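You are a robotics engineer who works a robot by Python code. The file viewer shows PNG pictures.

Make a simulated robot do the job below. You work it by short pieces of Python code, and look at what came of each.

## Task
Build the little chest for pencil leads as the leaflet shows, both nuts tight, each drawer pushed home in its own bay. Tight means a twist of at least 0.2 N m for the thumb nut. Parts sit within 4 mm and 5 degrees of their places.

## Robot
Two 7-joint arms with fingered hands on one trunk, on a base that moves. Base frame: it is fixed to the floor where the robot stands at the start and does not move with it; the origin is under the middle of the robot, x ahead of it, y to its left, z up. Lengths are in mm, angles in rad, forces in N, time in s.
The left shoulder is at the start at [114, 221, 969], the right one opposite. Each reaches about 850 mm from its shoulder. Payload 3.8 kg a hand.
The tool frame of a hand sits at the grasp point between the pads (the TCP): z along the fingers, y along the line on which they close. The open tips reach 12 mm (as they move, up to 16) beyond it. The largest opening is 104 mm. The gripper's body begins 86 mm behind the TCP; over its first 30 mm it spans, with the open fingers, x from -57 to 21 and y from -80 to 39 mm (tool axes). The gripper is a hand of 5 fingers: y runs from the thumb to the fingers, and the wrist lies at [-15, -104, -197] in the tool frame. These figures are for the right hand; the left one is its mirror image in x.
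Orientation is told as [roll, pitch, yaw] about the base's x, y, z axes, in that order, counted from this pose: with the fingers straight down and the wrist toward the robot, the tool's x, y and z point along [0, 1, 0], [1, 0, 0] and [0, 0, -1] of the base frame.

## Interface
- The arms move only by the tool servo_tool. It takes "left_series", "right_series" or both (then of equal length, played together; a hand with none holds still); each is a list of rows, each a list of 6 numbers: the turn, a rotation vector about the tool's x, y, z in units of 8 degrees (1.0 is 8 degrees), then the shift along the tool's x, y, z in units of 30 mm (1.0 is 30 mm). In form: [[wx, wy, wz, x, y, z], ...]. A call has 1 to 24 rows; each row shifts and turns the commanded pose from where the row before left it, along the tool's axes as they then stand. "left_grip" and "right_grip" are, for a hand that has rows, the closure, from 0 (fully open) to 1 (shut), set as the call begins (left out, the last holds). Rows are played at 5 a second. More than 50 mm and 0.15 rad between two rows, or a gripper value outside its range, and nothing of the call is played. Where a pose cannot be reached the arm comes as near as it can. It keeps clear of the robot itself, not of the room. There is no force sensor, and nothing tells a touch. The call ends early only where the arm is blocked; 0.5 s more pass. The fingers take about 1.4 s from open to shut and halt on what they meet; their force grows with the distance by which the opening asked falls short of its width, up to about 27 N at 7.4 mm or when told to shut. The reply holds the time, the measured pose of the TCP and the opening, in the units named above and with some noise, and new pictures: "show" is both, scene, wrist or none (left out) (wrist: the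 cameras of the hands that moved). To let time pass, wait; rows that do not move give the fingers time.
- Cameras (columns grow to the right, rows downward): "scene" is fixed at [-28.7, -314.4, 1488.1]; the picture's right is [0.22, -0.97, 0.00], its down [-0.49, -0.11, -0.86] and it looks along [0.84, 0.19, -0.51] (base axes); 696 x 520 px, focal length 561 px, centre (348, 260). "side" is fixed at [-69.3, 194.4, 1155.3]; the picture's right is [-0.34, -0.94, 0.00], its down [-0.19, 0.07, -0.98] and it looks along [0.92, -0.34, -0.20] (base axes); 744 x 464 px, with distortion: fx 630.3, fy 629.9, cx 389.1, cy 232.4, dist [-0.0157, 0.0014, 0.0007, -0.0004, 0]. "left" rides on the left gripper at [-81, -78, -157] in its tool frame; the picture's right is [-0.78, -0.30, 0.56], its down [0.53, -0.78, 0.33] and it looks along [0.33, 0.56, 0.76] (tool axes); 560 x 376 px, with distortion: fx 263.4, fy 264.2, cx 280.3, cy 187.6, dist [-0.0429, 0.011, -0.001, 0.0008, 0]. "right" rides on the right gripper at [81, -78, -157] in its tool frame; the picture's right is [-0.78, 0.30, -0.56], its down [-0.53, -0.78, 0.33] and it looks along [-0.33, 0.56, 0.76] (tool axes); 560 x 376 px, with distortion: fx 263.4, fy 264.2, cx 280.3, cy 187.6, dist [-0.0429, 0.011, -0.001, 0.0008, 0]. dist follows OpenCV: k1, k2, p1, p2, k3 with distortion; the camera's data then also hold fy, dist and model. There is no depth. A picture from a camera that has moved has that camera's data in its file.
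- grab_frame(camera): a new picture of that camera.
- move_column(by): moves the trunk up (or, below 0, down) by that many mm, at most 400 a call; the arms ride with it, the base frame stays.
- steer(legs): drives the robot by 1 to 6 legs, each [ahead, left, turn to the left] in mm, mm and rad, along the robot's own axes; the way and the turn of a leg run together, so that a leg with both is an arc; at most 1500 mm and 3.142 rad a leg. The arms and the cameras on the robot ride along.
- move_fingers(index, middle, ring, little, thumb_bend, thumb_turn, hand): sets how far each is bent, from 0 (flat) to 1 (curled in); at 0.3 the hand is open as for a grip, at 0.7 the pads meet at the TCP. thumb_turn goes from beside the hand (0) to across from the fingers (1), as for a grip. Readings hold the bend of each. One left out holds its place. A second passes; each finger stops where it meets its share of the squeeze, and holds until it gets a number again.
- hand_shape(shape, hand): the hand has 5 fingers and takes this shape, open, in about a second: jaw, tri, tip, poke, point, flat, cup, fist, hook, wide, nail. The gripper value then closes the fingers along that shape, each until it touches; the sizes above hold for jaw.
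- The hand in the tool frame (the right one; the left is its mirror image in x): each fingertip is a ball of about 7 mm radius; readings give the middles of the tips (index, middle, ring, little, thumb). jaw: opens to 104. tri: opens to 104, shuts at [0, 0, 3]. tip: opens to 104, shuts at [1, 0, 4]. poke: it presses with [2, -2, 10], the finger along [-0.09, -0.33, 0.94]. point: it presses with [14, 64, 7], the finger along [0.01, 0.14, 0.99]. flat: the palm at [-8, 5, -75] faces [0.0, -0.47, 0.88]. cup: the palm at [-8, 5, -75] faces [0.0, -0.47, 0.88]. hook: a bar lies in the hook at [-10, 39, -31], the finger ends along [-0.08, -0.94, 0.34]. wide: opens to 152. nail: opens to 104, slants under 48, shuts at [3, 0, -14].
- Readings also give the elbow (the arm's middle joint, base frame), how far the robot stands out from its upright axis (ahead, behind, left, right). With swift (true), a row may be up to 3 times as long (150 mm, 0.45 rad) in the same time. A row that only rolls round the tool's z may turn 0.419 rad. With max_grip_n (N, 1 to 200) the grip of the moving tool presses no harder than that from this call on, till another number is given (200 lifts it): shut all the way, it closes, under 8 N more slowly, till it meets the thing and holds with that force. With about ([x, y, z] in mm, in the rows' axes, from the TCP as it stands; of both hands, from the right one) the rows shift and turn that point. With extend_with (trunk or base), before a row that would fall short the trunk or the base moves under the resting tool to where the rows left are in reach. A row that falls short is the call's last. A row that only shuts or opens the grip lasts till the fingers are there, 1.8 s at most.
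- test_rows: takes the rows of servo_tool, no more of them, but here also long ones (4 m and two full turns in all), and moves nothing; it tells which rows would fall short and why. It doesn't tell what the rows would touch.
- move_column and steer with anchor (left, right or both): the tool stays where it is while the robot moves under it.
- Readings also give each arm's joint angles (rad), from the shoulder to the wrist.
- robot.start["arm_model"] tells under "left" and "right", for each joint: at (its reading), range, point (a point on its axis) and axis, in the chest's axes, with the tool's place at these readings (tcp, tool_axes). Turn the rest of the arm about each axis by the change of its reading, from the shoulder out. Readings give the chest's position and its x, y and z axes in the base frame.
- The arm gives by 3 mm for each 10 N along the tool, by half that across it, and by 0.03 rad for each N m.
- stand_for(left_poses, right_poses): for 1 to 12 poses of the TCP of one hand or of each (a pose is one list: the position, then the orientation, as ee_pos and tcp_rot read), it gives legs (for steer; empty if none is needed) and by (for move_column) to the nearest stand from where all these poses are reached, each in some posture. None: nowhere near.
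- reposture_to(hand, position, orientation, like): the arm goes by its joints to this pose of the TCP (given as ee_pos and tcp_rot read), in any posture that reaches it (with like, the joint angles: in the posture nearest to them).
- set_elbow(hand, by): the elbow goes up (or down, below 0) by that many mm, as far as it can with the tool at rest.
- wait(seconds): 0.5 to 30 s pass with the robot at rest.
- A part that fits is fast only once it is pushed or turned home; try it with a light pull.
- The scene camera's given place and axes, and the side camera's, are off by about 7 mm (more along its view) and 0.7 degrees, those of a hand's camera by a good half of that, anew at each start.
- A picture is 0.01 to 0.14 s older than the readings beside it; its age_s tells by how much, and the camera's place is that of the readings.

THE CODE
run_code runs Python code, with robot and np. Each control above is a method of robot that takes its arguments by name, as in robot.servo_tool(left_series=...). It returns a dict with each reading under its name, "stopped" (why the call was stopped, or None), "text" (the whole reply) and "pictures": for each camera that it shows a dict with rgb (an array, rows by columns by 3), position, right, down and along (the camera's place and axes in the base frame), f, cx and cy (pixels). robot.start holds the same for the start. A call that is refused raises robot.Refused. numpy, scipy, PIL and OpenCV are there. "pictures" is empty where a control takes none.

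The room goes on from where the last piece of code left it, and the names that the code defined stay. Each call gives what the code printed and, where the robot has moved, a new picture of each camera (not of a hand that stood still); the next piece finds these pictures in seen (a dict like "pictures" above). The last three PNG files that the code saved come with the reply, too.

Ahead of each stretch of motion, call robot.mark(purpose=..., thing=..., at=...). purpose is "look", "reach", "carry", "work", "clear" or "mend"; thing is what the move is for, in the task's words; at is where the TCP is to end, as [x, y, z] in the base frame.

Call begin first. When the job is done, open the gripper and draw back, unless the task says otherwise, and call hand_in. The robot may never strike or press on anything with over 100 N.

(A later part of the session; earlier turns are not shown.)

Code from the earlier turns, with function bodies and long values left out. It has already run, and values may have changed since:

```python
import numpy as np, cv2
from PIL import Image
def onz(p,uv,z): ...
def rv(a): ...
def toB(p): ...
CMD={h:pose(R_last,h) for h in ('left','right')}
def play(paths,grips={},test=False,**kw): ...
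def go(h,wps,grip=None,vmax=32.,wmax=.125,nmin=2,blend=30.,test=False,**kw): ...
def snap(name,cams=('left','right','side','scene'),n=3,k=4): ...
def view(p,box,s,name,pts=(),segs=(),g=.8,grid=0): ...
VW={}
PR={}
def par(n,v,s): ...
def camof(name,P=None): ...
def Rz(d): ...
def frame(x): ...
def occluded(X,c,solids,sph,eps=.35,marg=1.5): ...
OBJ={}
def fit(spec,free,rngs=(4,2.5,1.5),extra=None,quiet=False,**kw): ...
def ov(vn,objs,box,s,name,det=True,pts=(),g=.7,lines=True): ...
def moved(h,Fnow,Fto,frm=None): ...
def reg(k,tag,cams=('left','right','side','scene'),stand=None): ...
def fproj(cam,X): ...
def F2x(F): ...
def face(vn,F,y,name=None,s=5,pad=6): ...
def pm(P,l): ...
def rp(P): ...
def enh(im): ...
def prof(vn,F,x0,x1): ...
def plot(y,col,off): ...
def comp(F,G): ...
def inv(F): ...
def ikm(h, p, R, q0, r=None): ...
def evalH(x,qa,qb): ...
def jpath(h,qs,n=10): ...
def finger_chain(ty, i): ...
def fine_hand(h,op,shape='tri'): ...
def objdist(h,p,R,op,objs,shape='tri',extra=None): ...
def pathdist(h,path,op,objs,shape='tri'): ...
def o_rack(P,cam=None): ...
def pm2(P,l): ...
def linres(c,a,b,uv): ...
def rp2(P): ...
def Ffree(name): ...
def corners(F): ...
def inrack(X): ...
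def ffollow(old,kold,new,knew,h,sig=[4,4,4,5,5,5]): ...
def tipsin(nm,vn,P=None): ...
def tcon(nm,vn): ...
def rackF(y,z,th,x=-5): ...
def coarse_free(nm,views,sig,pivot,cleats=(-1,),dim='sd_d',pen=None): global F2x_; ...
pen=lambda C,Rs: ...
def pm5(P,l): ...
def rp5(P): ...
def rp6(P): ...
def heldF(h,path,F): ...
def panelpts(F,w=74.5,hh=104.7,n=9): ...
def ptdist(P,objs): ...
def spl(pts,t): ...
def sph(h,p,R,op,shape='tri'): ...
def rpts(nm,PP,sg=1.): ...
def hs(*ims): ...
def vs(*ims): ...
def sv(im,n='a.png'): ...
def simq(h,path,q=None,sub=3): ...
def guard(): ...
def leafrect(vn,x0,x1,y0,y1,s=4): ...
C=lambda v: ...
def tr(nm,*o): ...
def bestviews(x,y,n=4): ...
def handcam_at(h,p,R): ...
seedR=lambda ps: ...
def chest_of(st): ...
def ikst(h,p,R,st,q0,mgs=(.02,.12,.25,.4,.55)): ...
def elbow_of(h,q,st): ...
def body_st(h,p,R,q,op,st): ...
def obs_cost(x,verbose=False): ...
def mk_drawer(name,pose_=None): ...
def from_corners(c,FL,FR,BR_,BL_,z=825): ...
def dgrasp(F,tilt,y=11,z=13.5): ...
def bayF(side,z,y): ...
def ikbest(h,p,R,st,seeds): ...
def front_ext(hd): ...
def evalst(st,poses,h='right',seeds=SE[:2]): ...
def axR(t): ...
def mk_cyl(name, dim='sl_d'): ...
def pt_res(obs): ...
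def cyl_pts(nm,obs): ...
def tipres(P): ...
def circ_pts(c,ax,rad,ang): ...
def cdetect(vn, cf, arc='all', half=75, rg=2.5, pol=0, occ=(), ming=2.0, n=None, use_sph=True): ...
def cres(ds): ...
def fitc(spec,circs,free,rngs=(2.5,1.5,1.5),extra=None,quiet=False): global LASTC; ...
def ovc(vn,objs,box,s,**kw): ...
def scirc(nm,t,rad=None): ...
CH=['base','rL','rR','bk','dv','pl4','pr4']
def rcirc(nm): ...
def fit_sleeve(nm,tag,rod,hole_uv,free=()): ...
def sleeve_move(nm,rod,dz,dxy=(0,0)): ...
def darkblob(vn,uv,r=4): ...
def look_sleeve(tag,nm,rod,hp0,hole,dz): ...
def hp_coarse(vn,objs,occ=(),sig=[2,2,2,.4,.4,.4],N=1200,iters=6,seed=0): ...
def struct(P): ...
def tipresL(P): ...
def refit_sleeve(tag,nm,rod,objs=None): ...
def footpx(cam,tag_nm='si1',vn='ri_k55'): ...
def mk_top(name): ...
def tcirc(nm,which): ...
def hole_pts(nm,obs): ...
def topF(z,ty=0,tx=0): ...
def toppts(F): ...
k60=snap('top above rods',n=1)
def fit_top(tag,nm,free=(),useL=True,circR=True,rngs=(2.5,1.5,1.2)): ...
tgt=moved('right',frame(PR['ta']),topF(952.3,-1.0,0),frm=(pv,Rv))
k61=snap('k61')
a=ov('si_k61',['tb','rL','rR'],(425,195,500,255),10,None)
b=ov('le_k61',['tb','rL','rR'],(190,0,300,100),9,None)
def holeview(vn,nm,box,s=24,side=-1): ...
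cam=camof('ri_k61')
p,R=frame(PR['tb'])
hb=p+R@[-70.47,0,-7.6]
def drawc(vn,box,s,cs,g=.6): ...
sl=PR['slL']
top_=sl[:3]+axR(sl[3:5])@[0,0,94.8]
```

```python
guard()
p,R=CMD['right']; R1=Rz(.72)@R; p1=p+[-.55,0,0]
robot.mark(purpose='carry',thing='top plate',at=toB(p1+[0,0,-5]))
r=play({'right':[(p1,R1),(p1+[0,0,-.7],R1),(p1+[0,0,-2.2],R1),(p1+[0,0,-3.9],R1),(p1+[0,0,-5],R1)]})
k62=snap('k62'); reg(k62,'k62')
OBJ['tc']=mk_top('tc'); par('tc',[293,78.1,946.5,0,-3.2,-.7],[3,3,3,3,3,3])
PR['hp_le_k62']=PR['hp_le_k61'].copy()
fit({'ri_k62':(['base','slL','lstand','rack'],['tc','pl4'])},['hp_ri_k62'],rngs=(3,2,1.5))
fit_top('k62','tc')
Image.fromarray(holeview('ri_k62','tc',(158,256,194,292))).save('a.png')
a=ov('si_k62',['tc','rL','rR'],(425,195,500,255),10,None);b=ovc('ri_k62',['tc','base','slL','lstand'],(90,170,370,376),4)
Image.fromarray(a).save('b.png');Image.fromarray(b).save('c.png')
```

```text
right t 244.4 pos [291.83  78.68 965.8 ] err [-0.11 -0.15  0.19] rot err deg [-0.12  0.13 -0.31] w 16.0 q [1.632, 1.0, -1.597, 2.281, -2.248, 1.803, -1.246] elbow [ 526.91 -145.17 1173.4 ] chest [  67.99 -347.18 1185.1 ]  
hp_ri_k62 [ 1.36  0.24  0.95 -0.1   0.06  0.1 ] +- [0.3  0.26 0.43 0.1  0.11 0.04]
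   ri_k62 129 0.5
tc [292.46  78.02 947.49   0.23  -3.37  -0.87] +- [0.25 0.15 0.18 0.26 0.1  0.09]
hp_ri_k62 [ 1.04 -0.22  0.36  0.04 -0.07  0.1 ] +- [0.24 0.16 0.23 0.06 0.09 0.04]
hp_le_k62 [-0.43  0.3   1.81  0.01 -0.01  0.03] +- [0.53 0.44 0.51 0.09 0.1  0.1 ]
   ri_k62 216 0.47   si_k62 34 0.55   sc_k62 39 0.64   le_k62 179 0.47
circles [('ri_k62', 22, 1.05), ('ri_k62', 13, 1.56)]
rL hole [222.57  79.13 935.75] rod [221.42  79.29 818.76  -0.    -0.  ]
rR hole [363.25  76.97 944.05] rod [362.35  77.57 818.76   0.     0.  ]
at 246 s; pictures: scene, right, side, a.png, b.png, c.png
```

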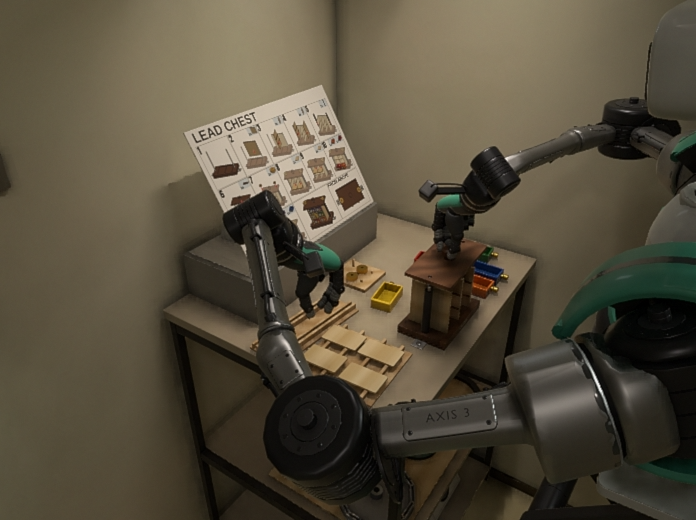

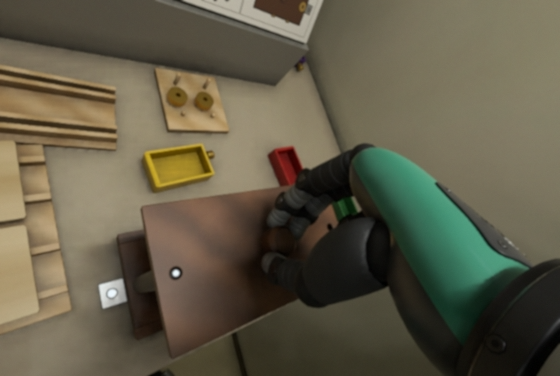

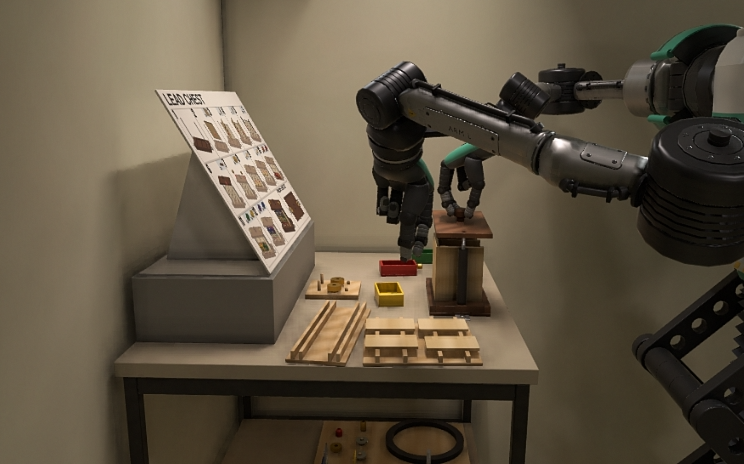

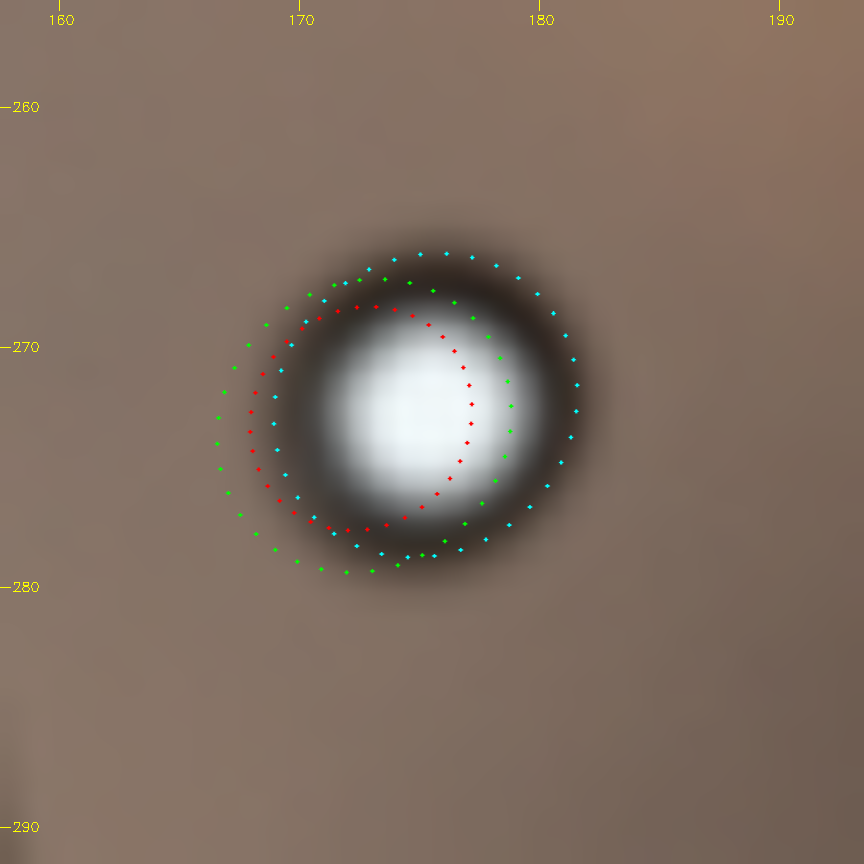

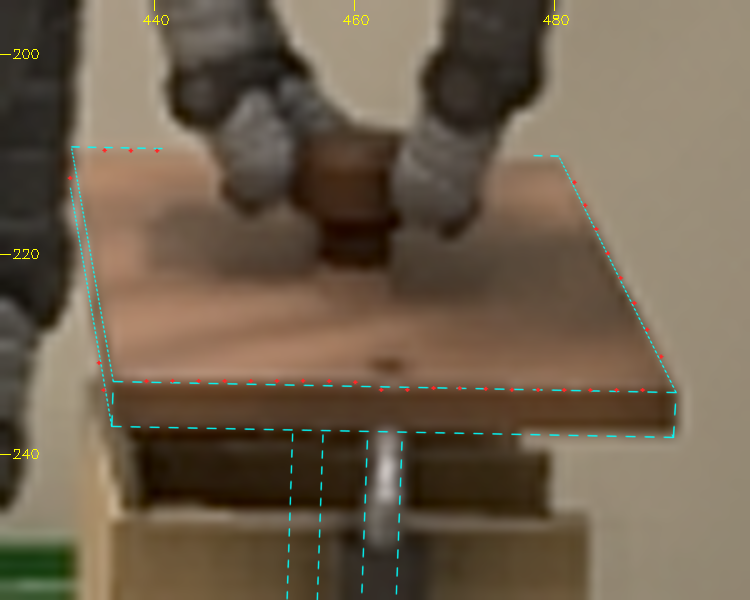

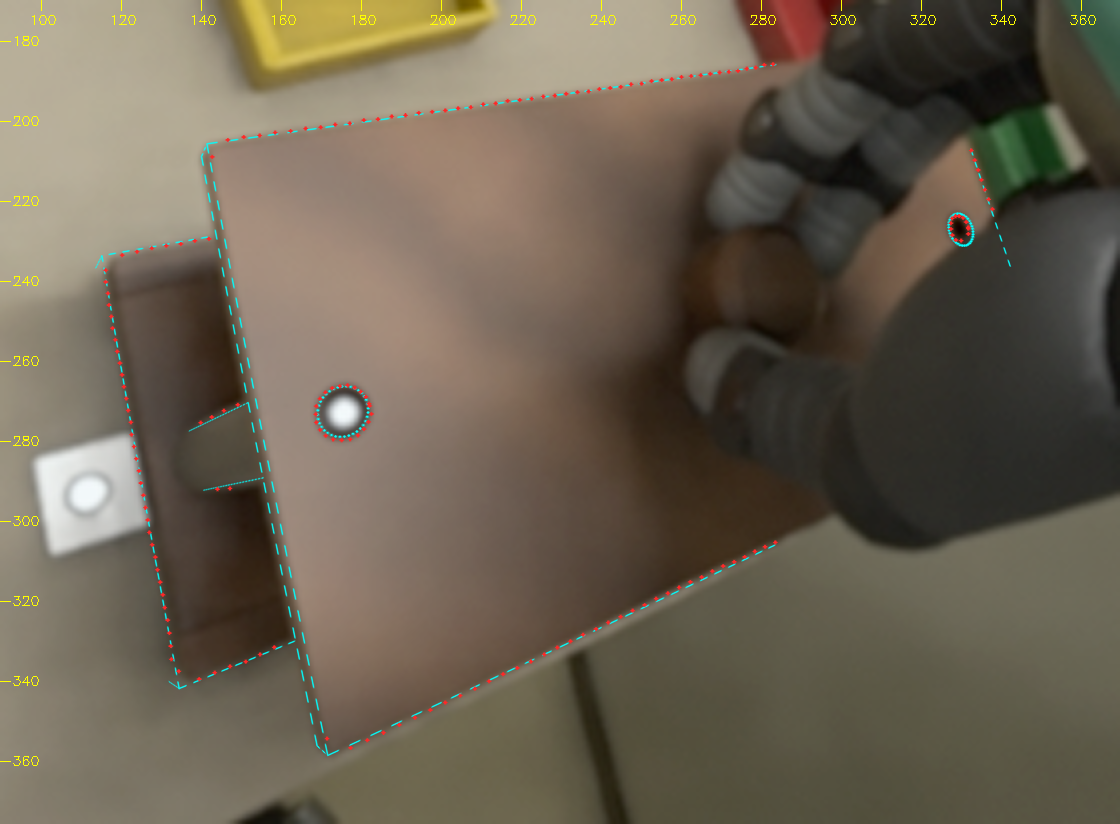

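```python
guard()
Fto=(np.array([292.6,78.3,935.5]),Rz(-.66)@rv(np.radians([0,-.7,0])))
tgt=moved('right',frame(PR['tc']),Fto); print(tgt[0]-CMD['right'][0])
robot.mark(purpose='carry',thing='top plate',at=toB(tgt[0]))
r=go('right',[tgt],nmin=6)
k63=snap('k63'); reg(k63,'k63')
OBJ['td']=mk_top('td'); par('td',[292.6,78.3,935.8,0,-.7,-.66],[3,3,3,3,3,3])
PR['hp_le_k63']=PR['hp_le_k62'].copy()
fit({'ri_k63':(['base','slL','lstand','rack'],['td','pl4'])},['hp_ri_k63'],rngs=(3,2,1.5))
fit_top('k63','td',circR=False)
a=ov('si_k63',['td','rL','rR'],(425,200,500,260),10,None);b=ovc('ri_k63',['td','base','slL','lstand'],(90,170,370,376),4)
Image.fromarray(a).save('b.png');Image.fromarray(b).save('c.png')
Image.fromarray(ov('sc_k63',['td','rL','rR'],(395,225,495,310),9,None,det=False)).save('a.png')
```

```text
[  0.98   0.34 -11.98]
right t 247.7 pos [292.63  79.95 952.8 ] err [-0.29  0.77 -0.82] rot err deg [ 0.01  0.17 -0.28] w 15.9 q [1.604, 1.04, -1.6, 2.281, -2.262, 1.73, -1.25] elbow [ 536.13 -154.42 1170.9 ] chest [  67.93 -347.3  1185.1 ]  
hp_ri_k63 [ 1.92  0.21  0.78 -0.11 -0.03  0.16] +- [0.29 0.29 0.47 0.11 0.12 0.04]
   ri_k63 111 0.34
td [292.68  79.24 934.54  -0.43  -0.85  -0.24] +- [0.24 0.17 0.17 0.26 0.09 0.1 ]
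hp_ri_k63 [ 1.77 -0.26  0.11  0.04 -0.07  0.17] +- [0.23 0.17 0.23 0.07 0.09 0.04]
hp_le_k63 [-0.69  0.3   1.58 -0.05  0.09  0.04] +- [0.54 0.46 0.53 0.1  0.1  0.1 ]
   ri_k63 200 0.46   si_k63 30 0.4   sc_k63 37 0.53   le_k63 156 0.48
circles [('ri_k63', 14, 1.07)]
rL hole [222.33  79.47 925.89] rod [221.42  79.29 818.76  -0.    -0.  ]
rR hole [363.26  78.88 927.98] rod [362.35  77.57 818.76   0.     0.  ]
at 249 s; pictures: scene, right, side, b.png, c.png, a.png
```

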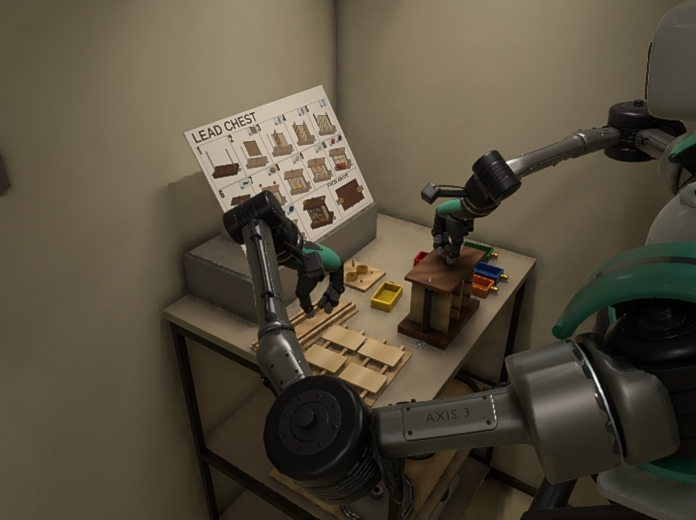

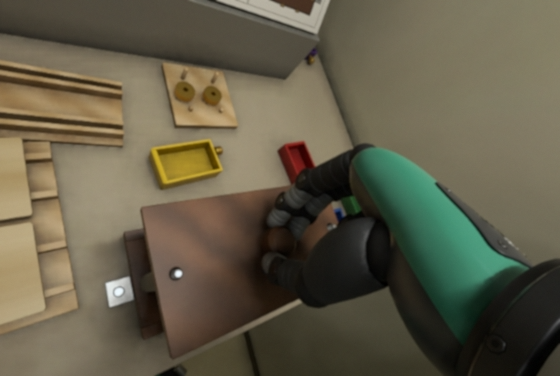

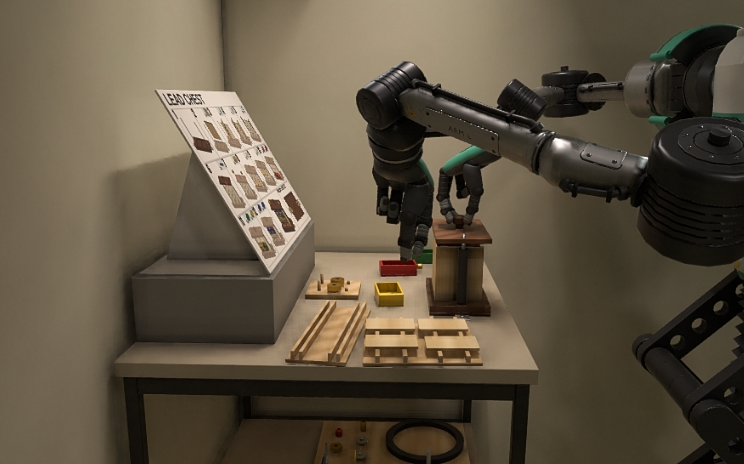

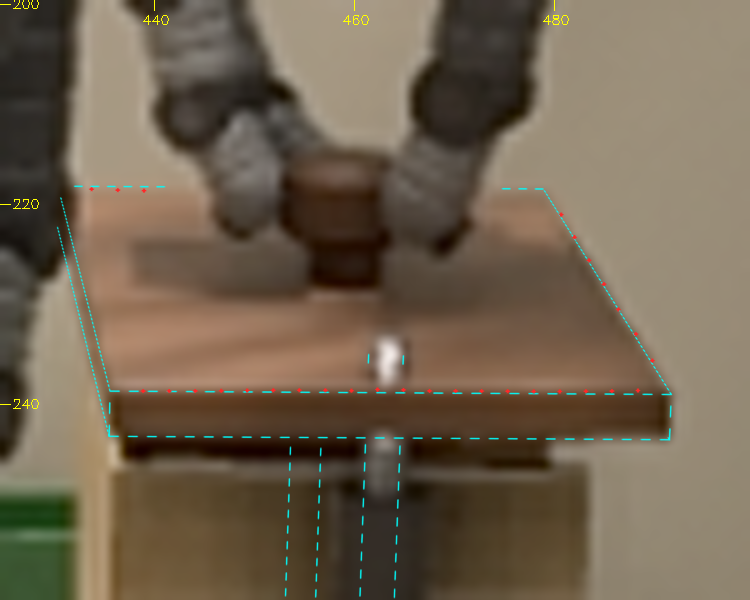

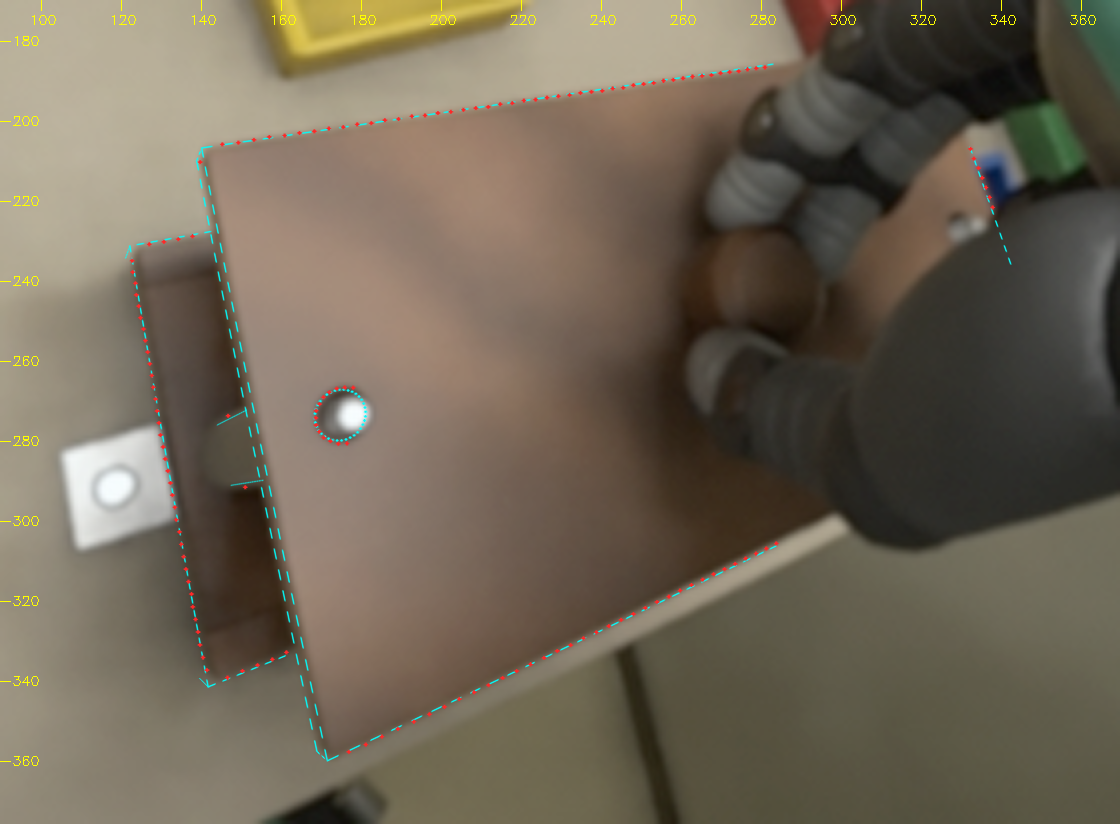

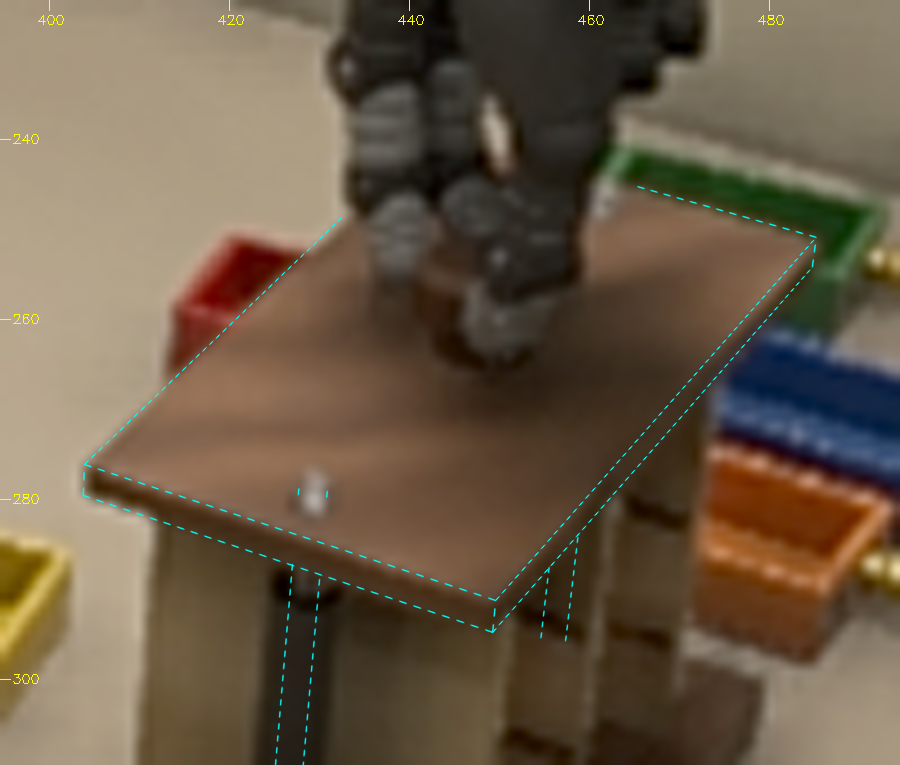

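```python
guard()
Fto=(np.array([292.6,78.6,920.5]),Rz(-.55)@rv(np.radians([0,0,0])))
tgt=moved('right',frame(PR['td']),Fto); print(tgt[0]-CMD['right'][0])
robot.mark(purpose='carry',thing='top plate',at=toB(tgt[0]))
r=go('right',[tgt],nmin=7)
k64=snap('k64'); reg(k64,'k64')
OBJ['te']=mk_top('te'); par('te',[292.6,78.5,921.7,0,0,-.66],[3,3,3,3,3,3])
PR['hp_le_k64']=PR['hp_le_k63'].copy()
fit({'ri_k64':(['base','lstand','rack'],['te','pl4'])},['hp_ri_k64'],rngs=(3,2,1.5))
fit_top('k64','te',circR=False)
print(k64['tips']['right'][[0,1,4]])
a=ov('si_k64',['te','rL','rR']+CH,(420,205,500,325),8,None,det=False);b=ov('le_k64',['te']+CH+['slL'],(200,0,350,150),6,None,det=False)
Image.fromarray(a).save('b.png');Image.fromarray(b).save('c.png')
Image.fromarray(ov('sc_k64',['te']+CH,(390,235,495,350),8,None,det=False,g=.55)).save('a.png')
```

```text
[  0.2   -0.79 -14.04]
right t 251.1 pos [291.86  77.73 940.9 ] err [-1.26 -0.65  1.32] rot err deg [0.09 0.17 0.01] w 16.0 q [1.578, 1.051, -1.616, 2.288, -2.297, 1.7, -1.227] elbow [ 536.08 -159.14 1166.  ] chest [  68.21 -347.2  1185.1 ]  
hp_ri_k64 [ 1.92  0.94  0.21 -0.06 -0.04  0.17] +- [0.27 0.28 0.48 0.11 0.12 0.04]
   ri_k64 102 0.25
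te [291.89  78.21 922.13   0.03  -0.31  -0.03] +- [0.23 0.17 0.17 0.27 0.1  0.11]
hp_ri_k64 [ 1.73  0.61 -0.58  0.09 -0.11  0.16] +- [0.22 0.17 0.25 0.08 0.09 0.04]
hp_le_k64 [-0.54  0.18  1.56 -0.01  0.03 -0.01] +- [0.54 0.45 0.55 0.1  0.11 0.1 ]
   ri_k64 187 0.34   si_k64 32 0.48   sc_k64 38 0.51   le_k64 154 0.61
circles [('ri_k64', 22, 0.96)]
rL hole [221.46  78.25 914.15] rod [221.42  79.29 818.76  -0.    -0.  ]
rR hole [362.4   78.17 914.91] rod [362.35  77.57 818.76   0.     0.  ]
[[  9.3  14.    4. ]
 [ -9.3  13.1   3.2]
 [  0.4 -17.2   3.3]]
at 253 s; pictures: scene, right, side, b.png, c.png, a.png
```

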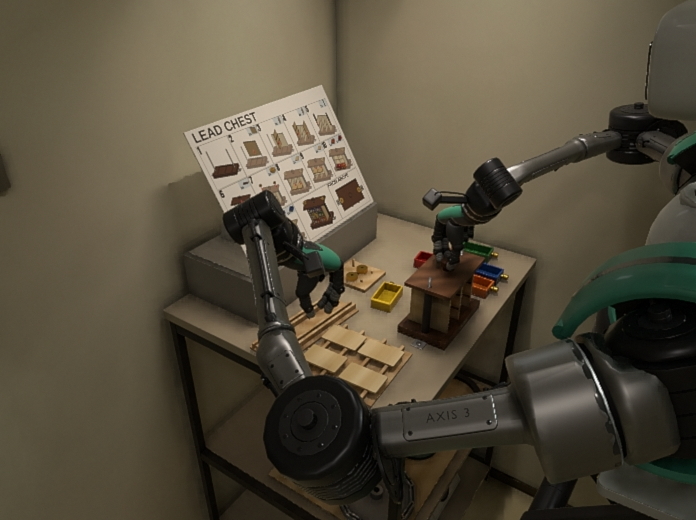

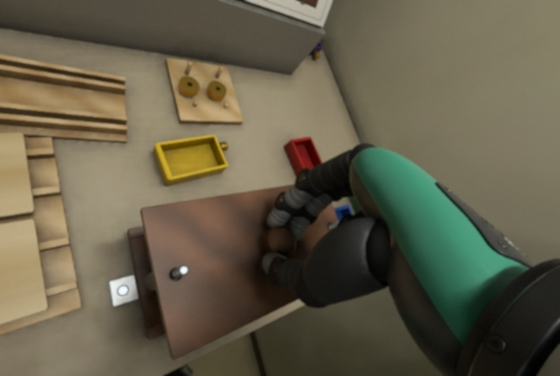

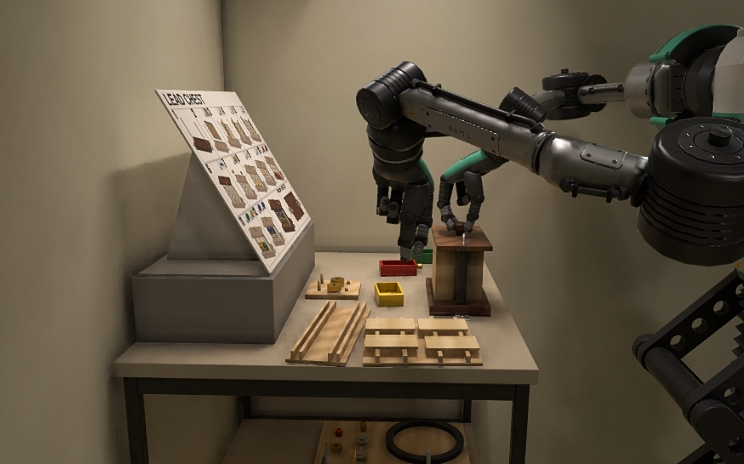

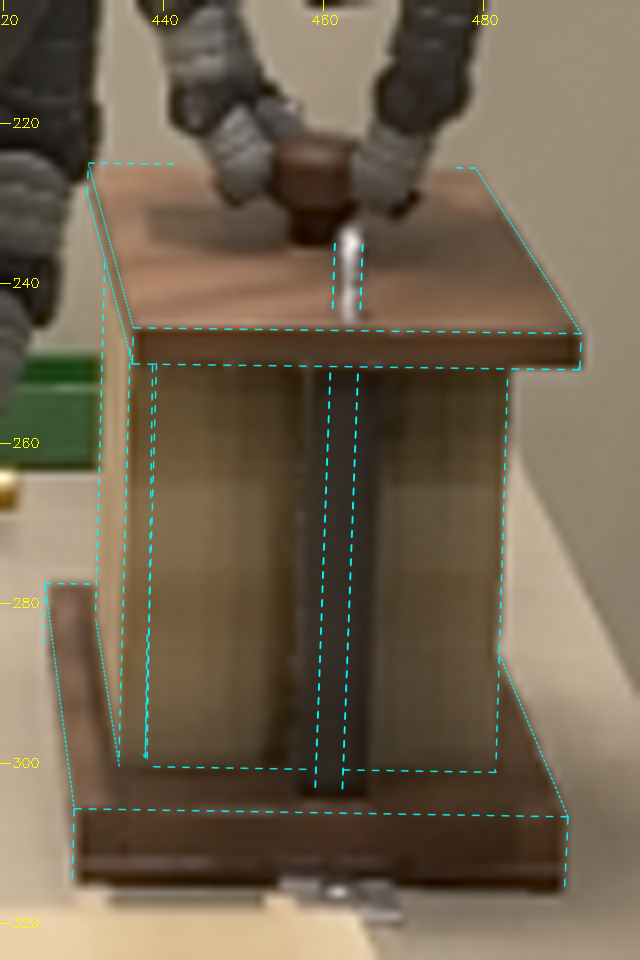

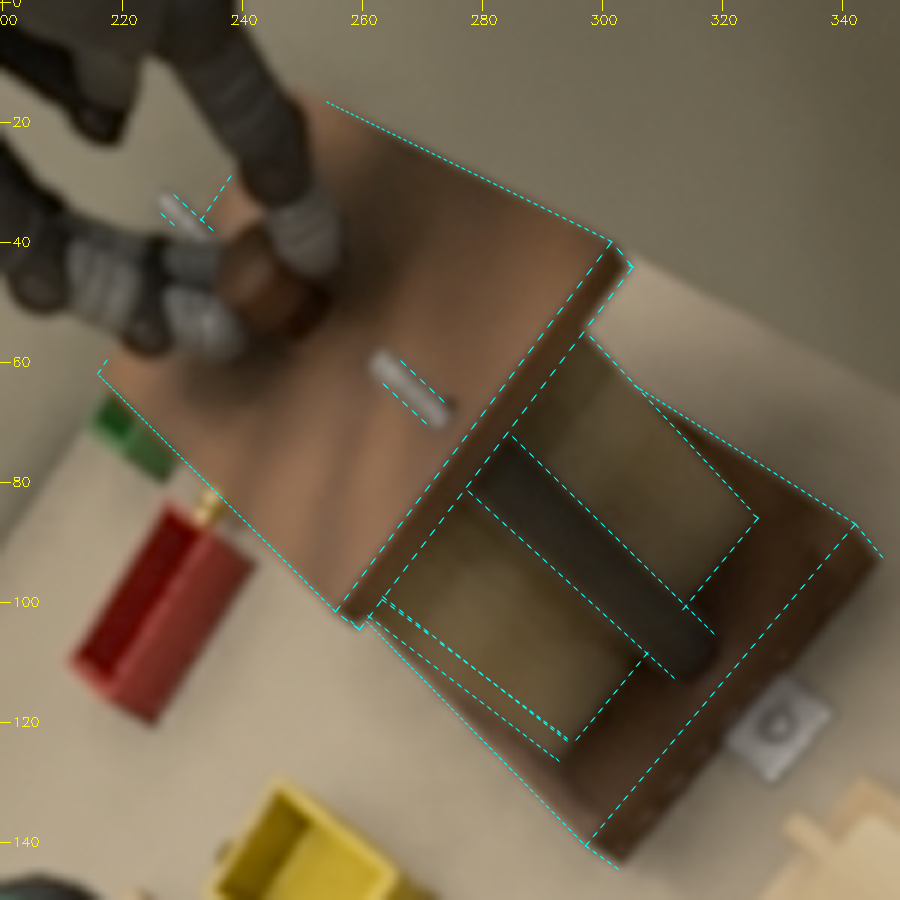

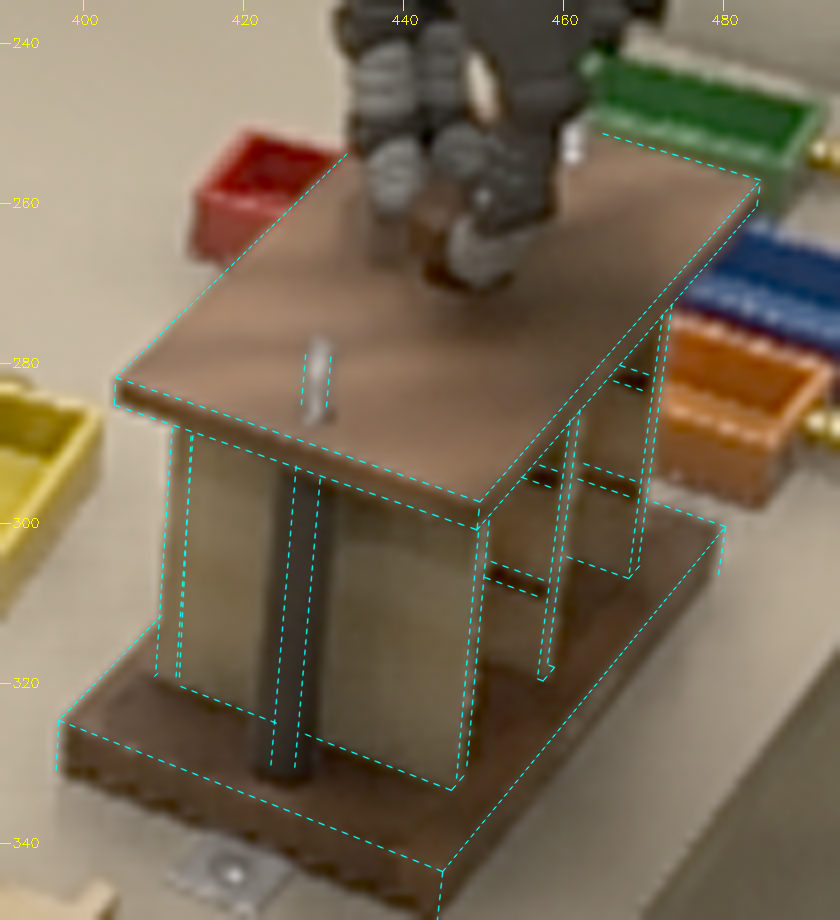

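```python
guard()
OBJ['tp']=mk_top('tp'); par('tp',PR['te'],[1,1,1,.5,.5,.5])
ims=[]
for vn in ['ri_k60','ri_k64','si_k64','sc_k64','le_k64']:
    cam=camof(vn); c=fproj(cam,np.array([324.,301,818])); print(vn,c)
    if not(0<c[0]<cam['rgb'].shape[1] and 0<c[1]<cam['rgb'].shape[0]): continue
    w=40 if vn[:2] in('ri','le') else 28
    box=(int(c[0]-w),int(c[1]-w*.7),int(c[0]+w),int(c[1]+w*.7)); ims.append(cv2.resize(view(cam,box,10,None,(),g=.8,grid=10),(640,448)))
while len(ims)<4: ims.append(ims[-1]*0)
Image.fromarray(np.vstack([np.hstack(ims[:2]),np.hstack(ims[2:4])])).save('a.png')
print([k for k in VW if k.startswith('ri_') or k.startswith('le_')])
for vn in VW:
    if VW[vn]['hp'] is None: continue
    cam=camof(vn); X=np.array([324.,301,818]); d=X-cam['position']
    if d@cam['along']<50: continue
    c=fproj(cam,X)
    if 10<c[0]<550 and 10<c[1]<366 and np.linalg.norm(d)<330: print(vn,c.round(),round(np.linalg.norm(d)),occluded(X[None],cam['position'],[],VW[vn].get('sph')),end='; ')
```

```text
ri_k60 [190.43 102.7 ]
ri_k64 [201.42  88.61]
si_k64 [334.72 284.61]
sc_k64 [356.39 273.24]
le_k64 [214.98 176.93]
['le_k2', 'ri_k2', 'le_k3', 'ri_k3', 'le_k4', 'ri_k4', 'le_k1', 'ri_k1', 'le_k5', 'ri_k5', 'le_k6', 'ri_k6', 'le_k7', 'ri_k7', 'le_k8', 'ri_k8', 'le_k9', 'ri_k9', 'le_k10', 'ri_k10', 'le_k11', 'ri_k11', 'le_k12', 'ri_k12', 'le_k13', 'ri_k13', 'le_k14', 'ri_k14', 'le_k15', 'ri_k15', 'le_k16', 'ri_k16', 'le_k17', 'ri_k17', 'le_k18', 'ri_k18', 'le_k19', 'le_k20', 'le_k21', 'ri_k21', 'le_k22', 'ri_k22', 'le_k23', 'ri_k23', 'le_k24', 'ri_k24', 'le_k25', 'ri_k25', 'le_k26', 'ri_k26', 'le_k27', 'ri_k27', 'le_k28', 'ri_k28', 'le_k29', 'ri_k29', 'le_k30', 'ri_k30', 'le_k31', 'ri_k31', 'le_k32', 'ri_k32', 'le_k33', 'ri_k33', 'le_k34', 'ri_k34', 'le_k35', 'ri_k35', 'le_k36',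 'ri_k36', 'le_k37', 'ri_k37', 'le_k38', 'ri_k38', 'le_k39', 'ri_k39', 'le_k40', 'ri_k40', 'le_k41', 'ri_k41', 'le_k42', 'ri_k42', 'le_k43', 'ri_k43', 'ri_k44', 'le_k45', 'ri_k45', 'ri_k46', 'ri_k47', 'ri_k48', 'ri_k49', 'ri_k50', 'ri_k51', 'ri_k52', 'ri_k53', 'ri_k54', 'ri_k55', 'ri_k56', 'le_k57', 'ri_k57', 'le_k58', 'ri_k58', 'ri_k59', 'le_k60', 'ri_k60', 'le_k61', 'ri_k61', 'le_k62', 'ri_k62', 'le_k63', 'ri_k63', 'le_k64', 'ri_k64']
le_k11 [514. 233.] 276 [False]; le_k12 [521. 225.] 255 [False]; le_k13 [504. 236.] 312 [False]; le_k18 [506. 152.] 276 [False]; le_k19 [509. 153.] 277 [False]; le_k20 [503. 174.] 324 [False]; le_k21 [503. 175.] 323 [False]; le_k22 [503. 175.] 324 [False]; ri_k43 [220. 299.] 291 [False]; ri_k44 [232. 303.] 264 [False]; ri_k53 [252. 268.] 301 [False];
at 253 s; pictures: a.png
```

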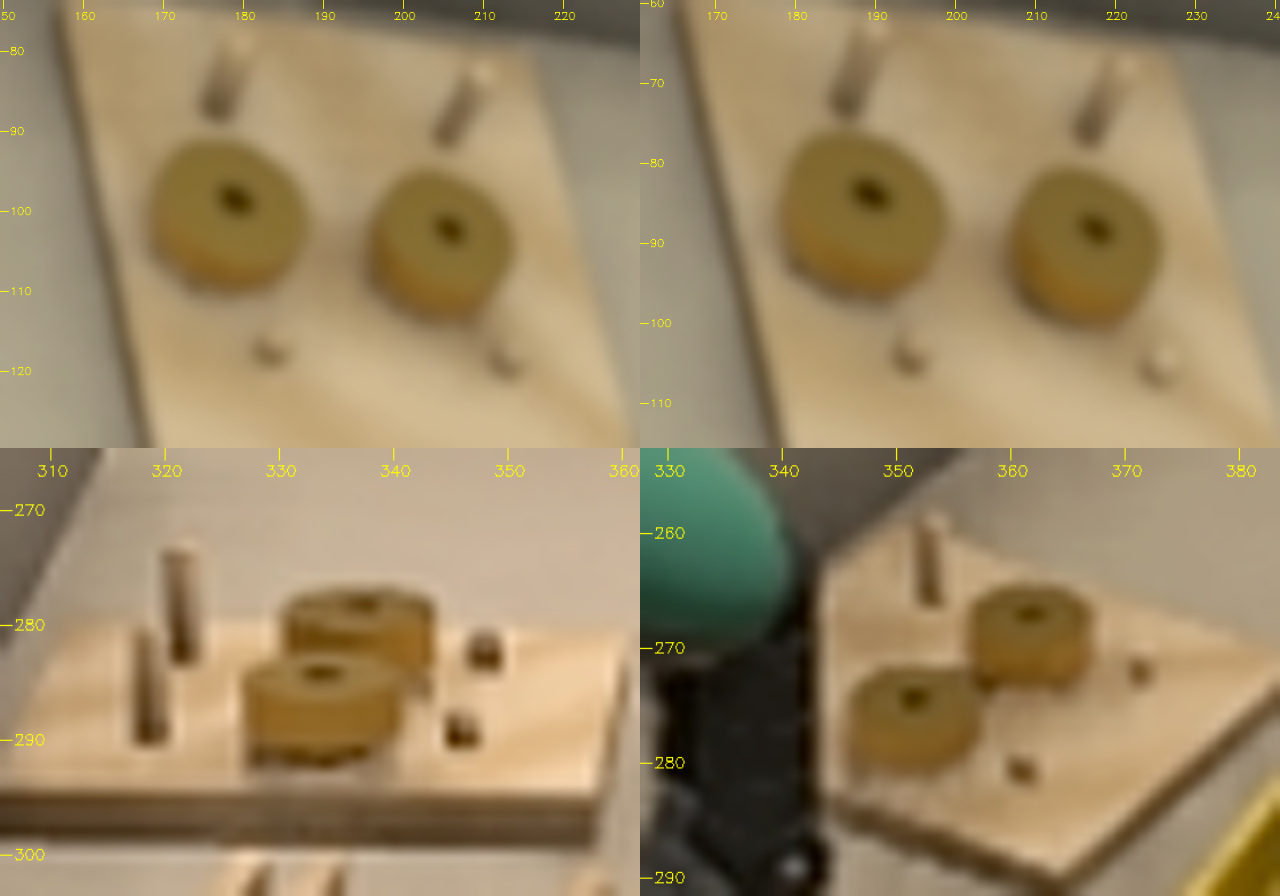

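```python
guard()
def ortho(vn,c,z,w,s=12,g=.8):
    cam=camof(vn); xs=np.arange(-w,w,1/s); X=np.stack(np.meshgrid(c[0]+xs,c[1]-xs),-1); X=np.concatenate([X,np.full(X.shape[:2]+(1,),z)],-1)
    uv=fproj(cam,X.reshape(-1,3)).reshape(X.shape[:2]+(2,)).astype(np.float32)
    im=cv2.remap(cam['rgb'].astype(np.float32),uv,None,cv2.INTER_CUBIC); return (255*(np.clip(im,0,255)/255)**g).astype(np.uint8)
vs_=['le_k12','le_k18','ri_k43','ri_k44','ri_k53','ri_k64']
ims=[ortho(v,(324,301),824,40,7)[110:450] for v in vs_]
Image.fromarray(np.vstack([np.hstack(ims[i:i+2]) for i in (0,2,4)])).save('a.png')
```

```text
at 253 s; pictures: a.png
```

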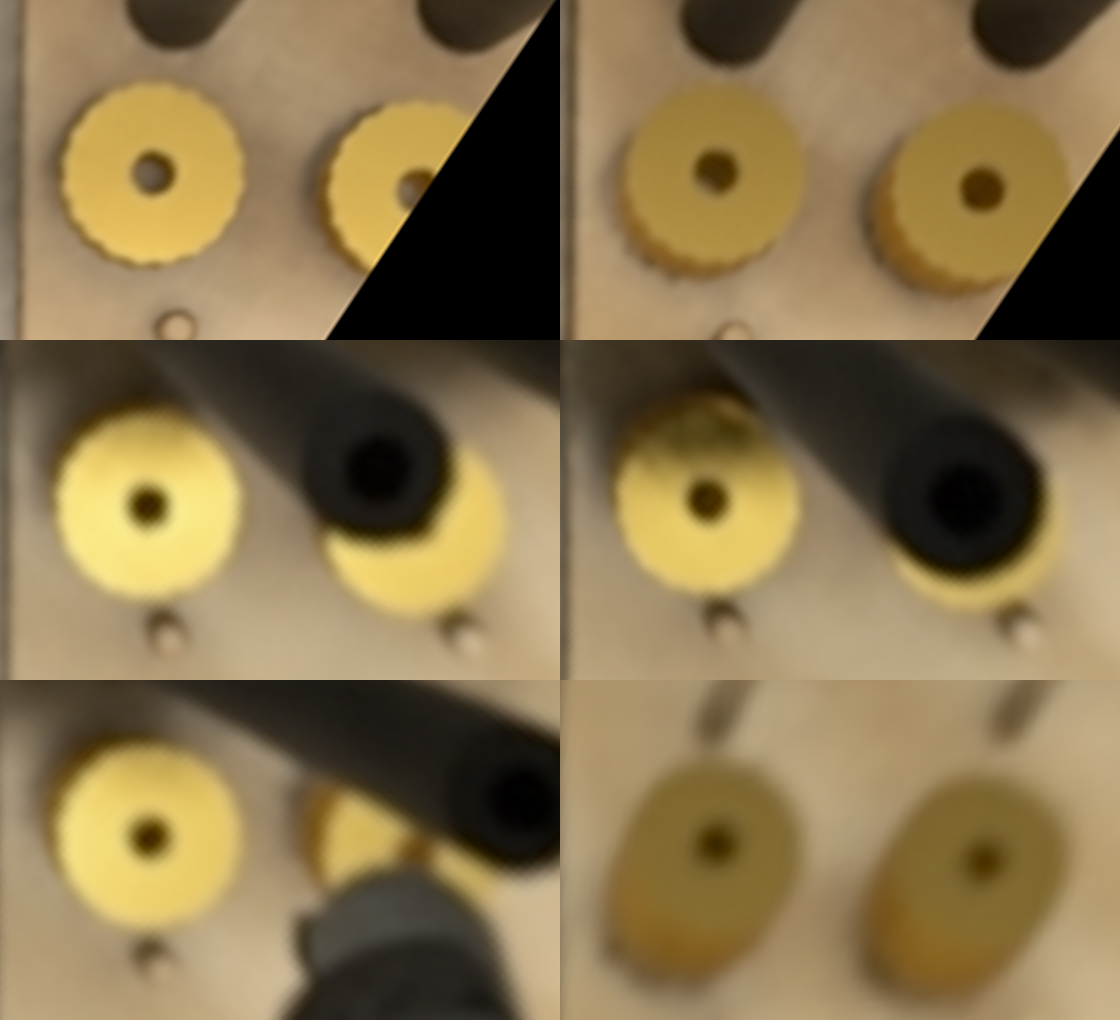

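```python
guard()
par('nut_d',[13.,3.1,12.],[1,.5,3])
par('n1',[306.3,301.3,824,0,0],[3,3,3,.01,.01]); par('n2',[344.4,298.8,824,0,0],[3,3,3,.01,.01])
def ncirc(nm,w):
    def f(P):
        ax=axR(P[nm][3:5])[:,2]; c=P[nm][:3]; ro,ri,t=P['nut_d']
        return {'T':(c,ax,ro),'H':(c,ax,ri),'B':(c-ax*t,ax,ro)}[w]
    return f
cs=[]
for vn in ['le_k12','le_k18','le_k20','ri_k43','ri_k44','ri_k53','ri_k60','ri_k62','ri_k64']:
    cs+=[(vn,ncirc('n1','H'),dict(pol=1)),(vn,ncirc('n1','T'),dict(arc='far',half=85))]
for vn in ['le_k18','le_k20','ri_k60','ri_k62','ri_k64']:
    cs+=[(vn,ncirc('n2','H'),dict(pol=1))]
for vn in ['ri_k60','ri_k62','ri_k64','si_k64','sc_k64']: cs+=[(vn,ncirc('n2','T'),dict(arc='far',half=85))]
cs+=[('si_k64',ncirc('n1','T'),dict(arc='near',half=85)),('sc_k64',ncirc('n1','T'),dict(arc='far',half=85))]
fitc({},cs,['n1','n2','nut_d'],rngs=(2,1.5,1.2))
ims=[]
for vn,w in [('si_k64',14),('sc_k64',14),('ri_k64',26),('le_k64',22)]:
    cam=camof(vn); c=fproj(cam,np.array([324.,301,819])); box=(int(c[0]-w),int(c[1]-w),int(c[0]+w),int(c[1]+w))
    ims.append(cv2.resize(drawc(vn,box,int(560/2/w)+1,[(*ncirc(n,k_)(PR),col) for n in('n1','n2') for k_,col in(('T',(0,255,255)),('B',(255,0,0)))],g=.8),(560,560)))
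Image.fromarray(np.vstack([np.hstack(ims[:2]),np.hstack(ims[2:4])])).save('a.png')
```

```text
n1 [305.92 301.43 823.83   0.    -0.  ] +- [0.05 0.05 0.13 0.01 0.01]
n2 [344.03 298.85 824.45   0.     0.  ] +- [0.13 0.15 0.23 0.01 0.01]
nut_d [12.45  2.8  12.  ] +- [0.06 0.04 3.  ]

circles [('le_k12', 9, 1.7), ('le_k12', 25, 1.1), ('le_k18', 10, 1.5), ('le_k18', 20, 0.53), ('le_k20', 9, 0.77), ('le_k20', 19, 0.31), ('ri_k43', 11, 1.95), ('ri_k43', 23, 0.98), ('ri_k44', 9, 2.35), ('ri_k44', 25, 0.87), ('ri_k53', 8, 2.25), ('ri_k53', 20, 1.09), ('ri_k60', 7, 1.12), ('ri_k60', 16, 0.62), ('ri_k62', 7, 1.44), ('ri_k62', 16, 0.99), ('ri_k64', 8, 0.97), ('ri_k64', 17, 0.47), ('le_k18', 9, 1.72), ('le_k20', 9, 1.05), ('ri_k60', 7, 0.79), ('ri_k62', 7, 0.8), ('ri_k64', 7, 0.49), ('ri_k60', 15, 0.49), ('ri_k62', 16, 0.6), ('ri_k64', 16, 0.38), ('si_k64', 13, 0.73), ('sc_k64', 10, 0.79), ('si_k64', 12, 0.97), ('sc_k64', 9, 1.02)]
at 253 s; pictures: a.png
```

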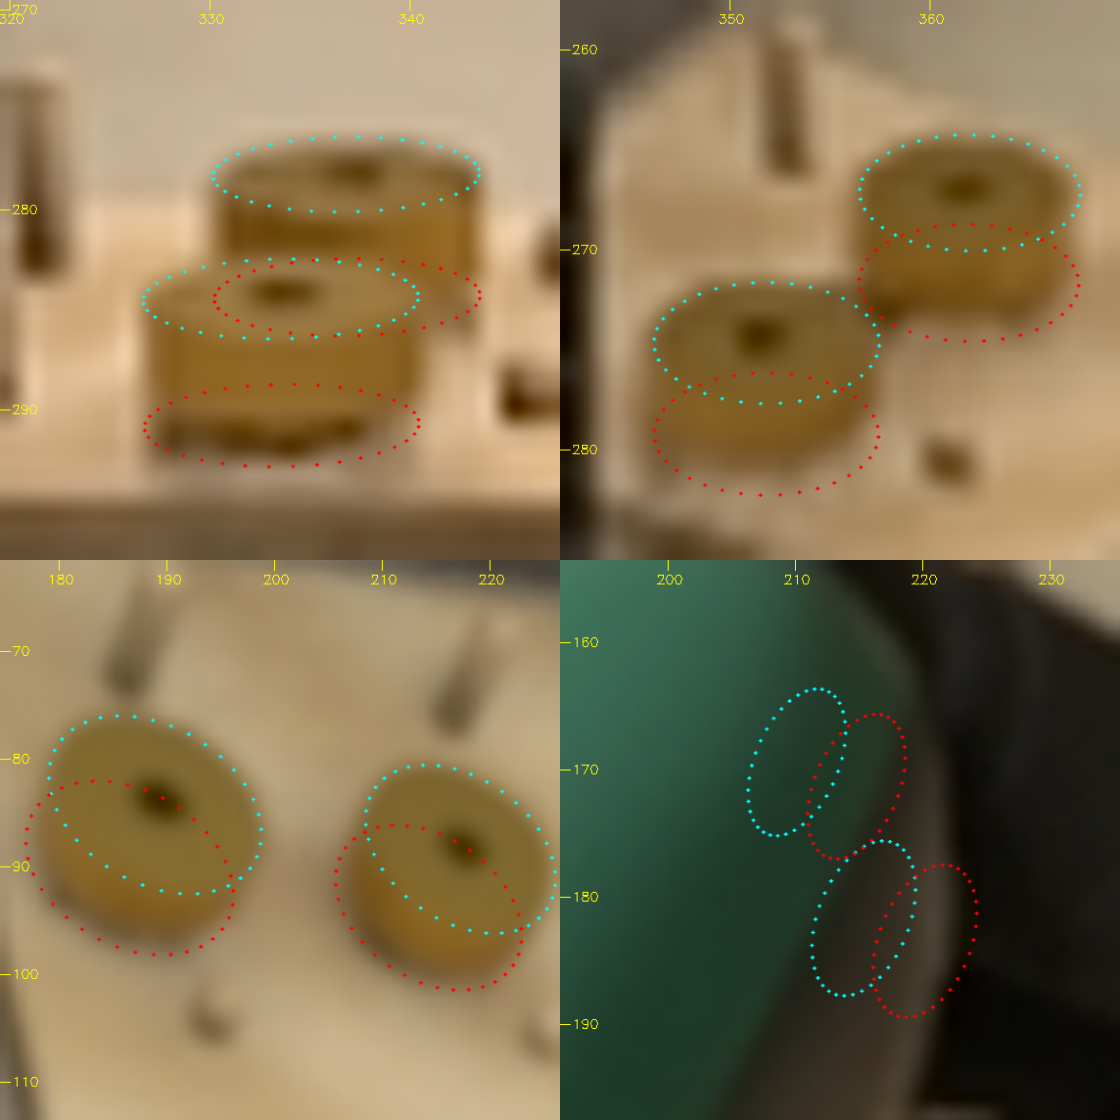

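```python
guard()
```

```text
at 253 s; pictures: none, as the robot has not moved
```

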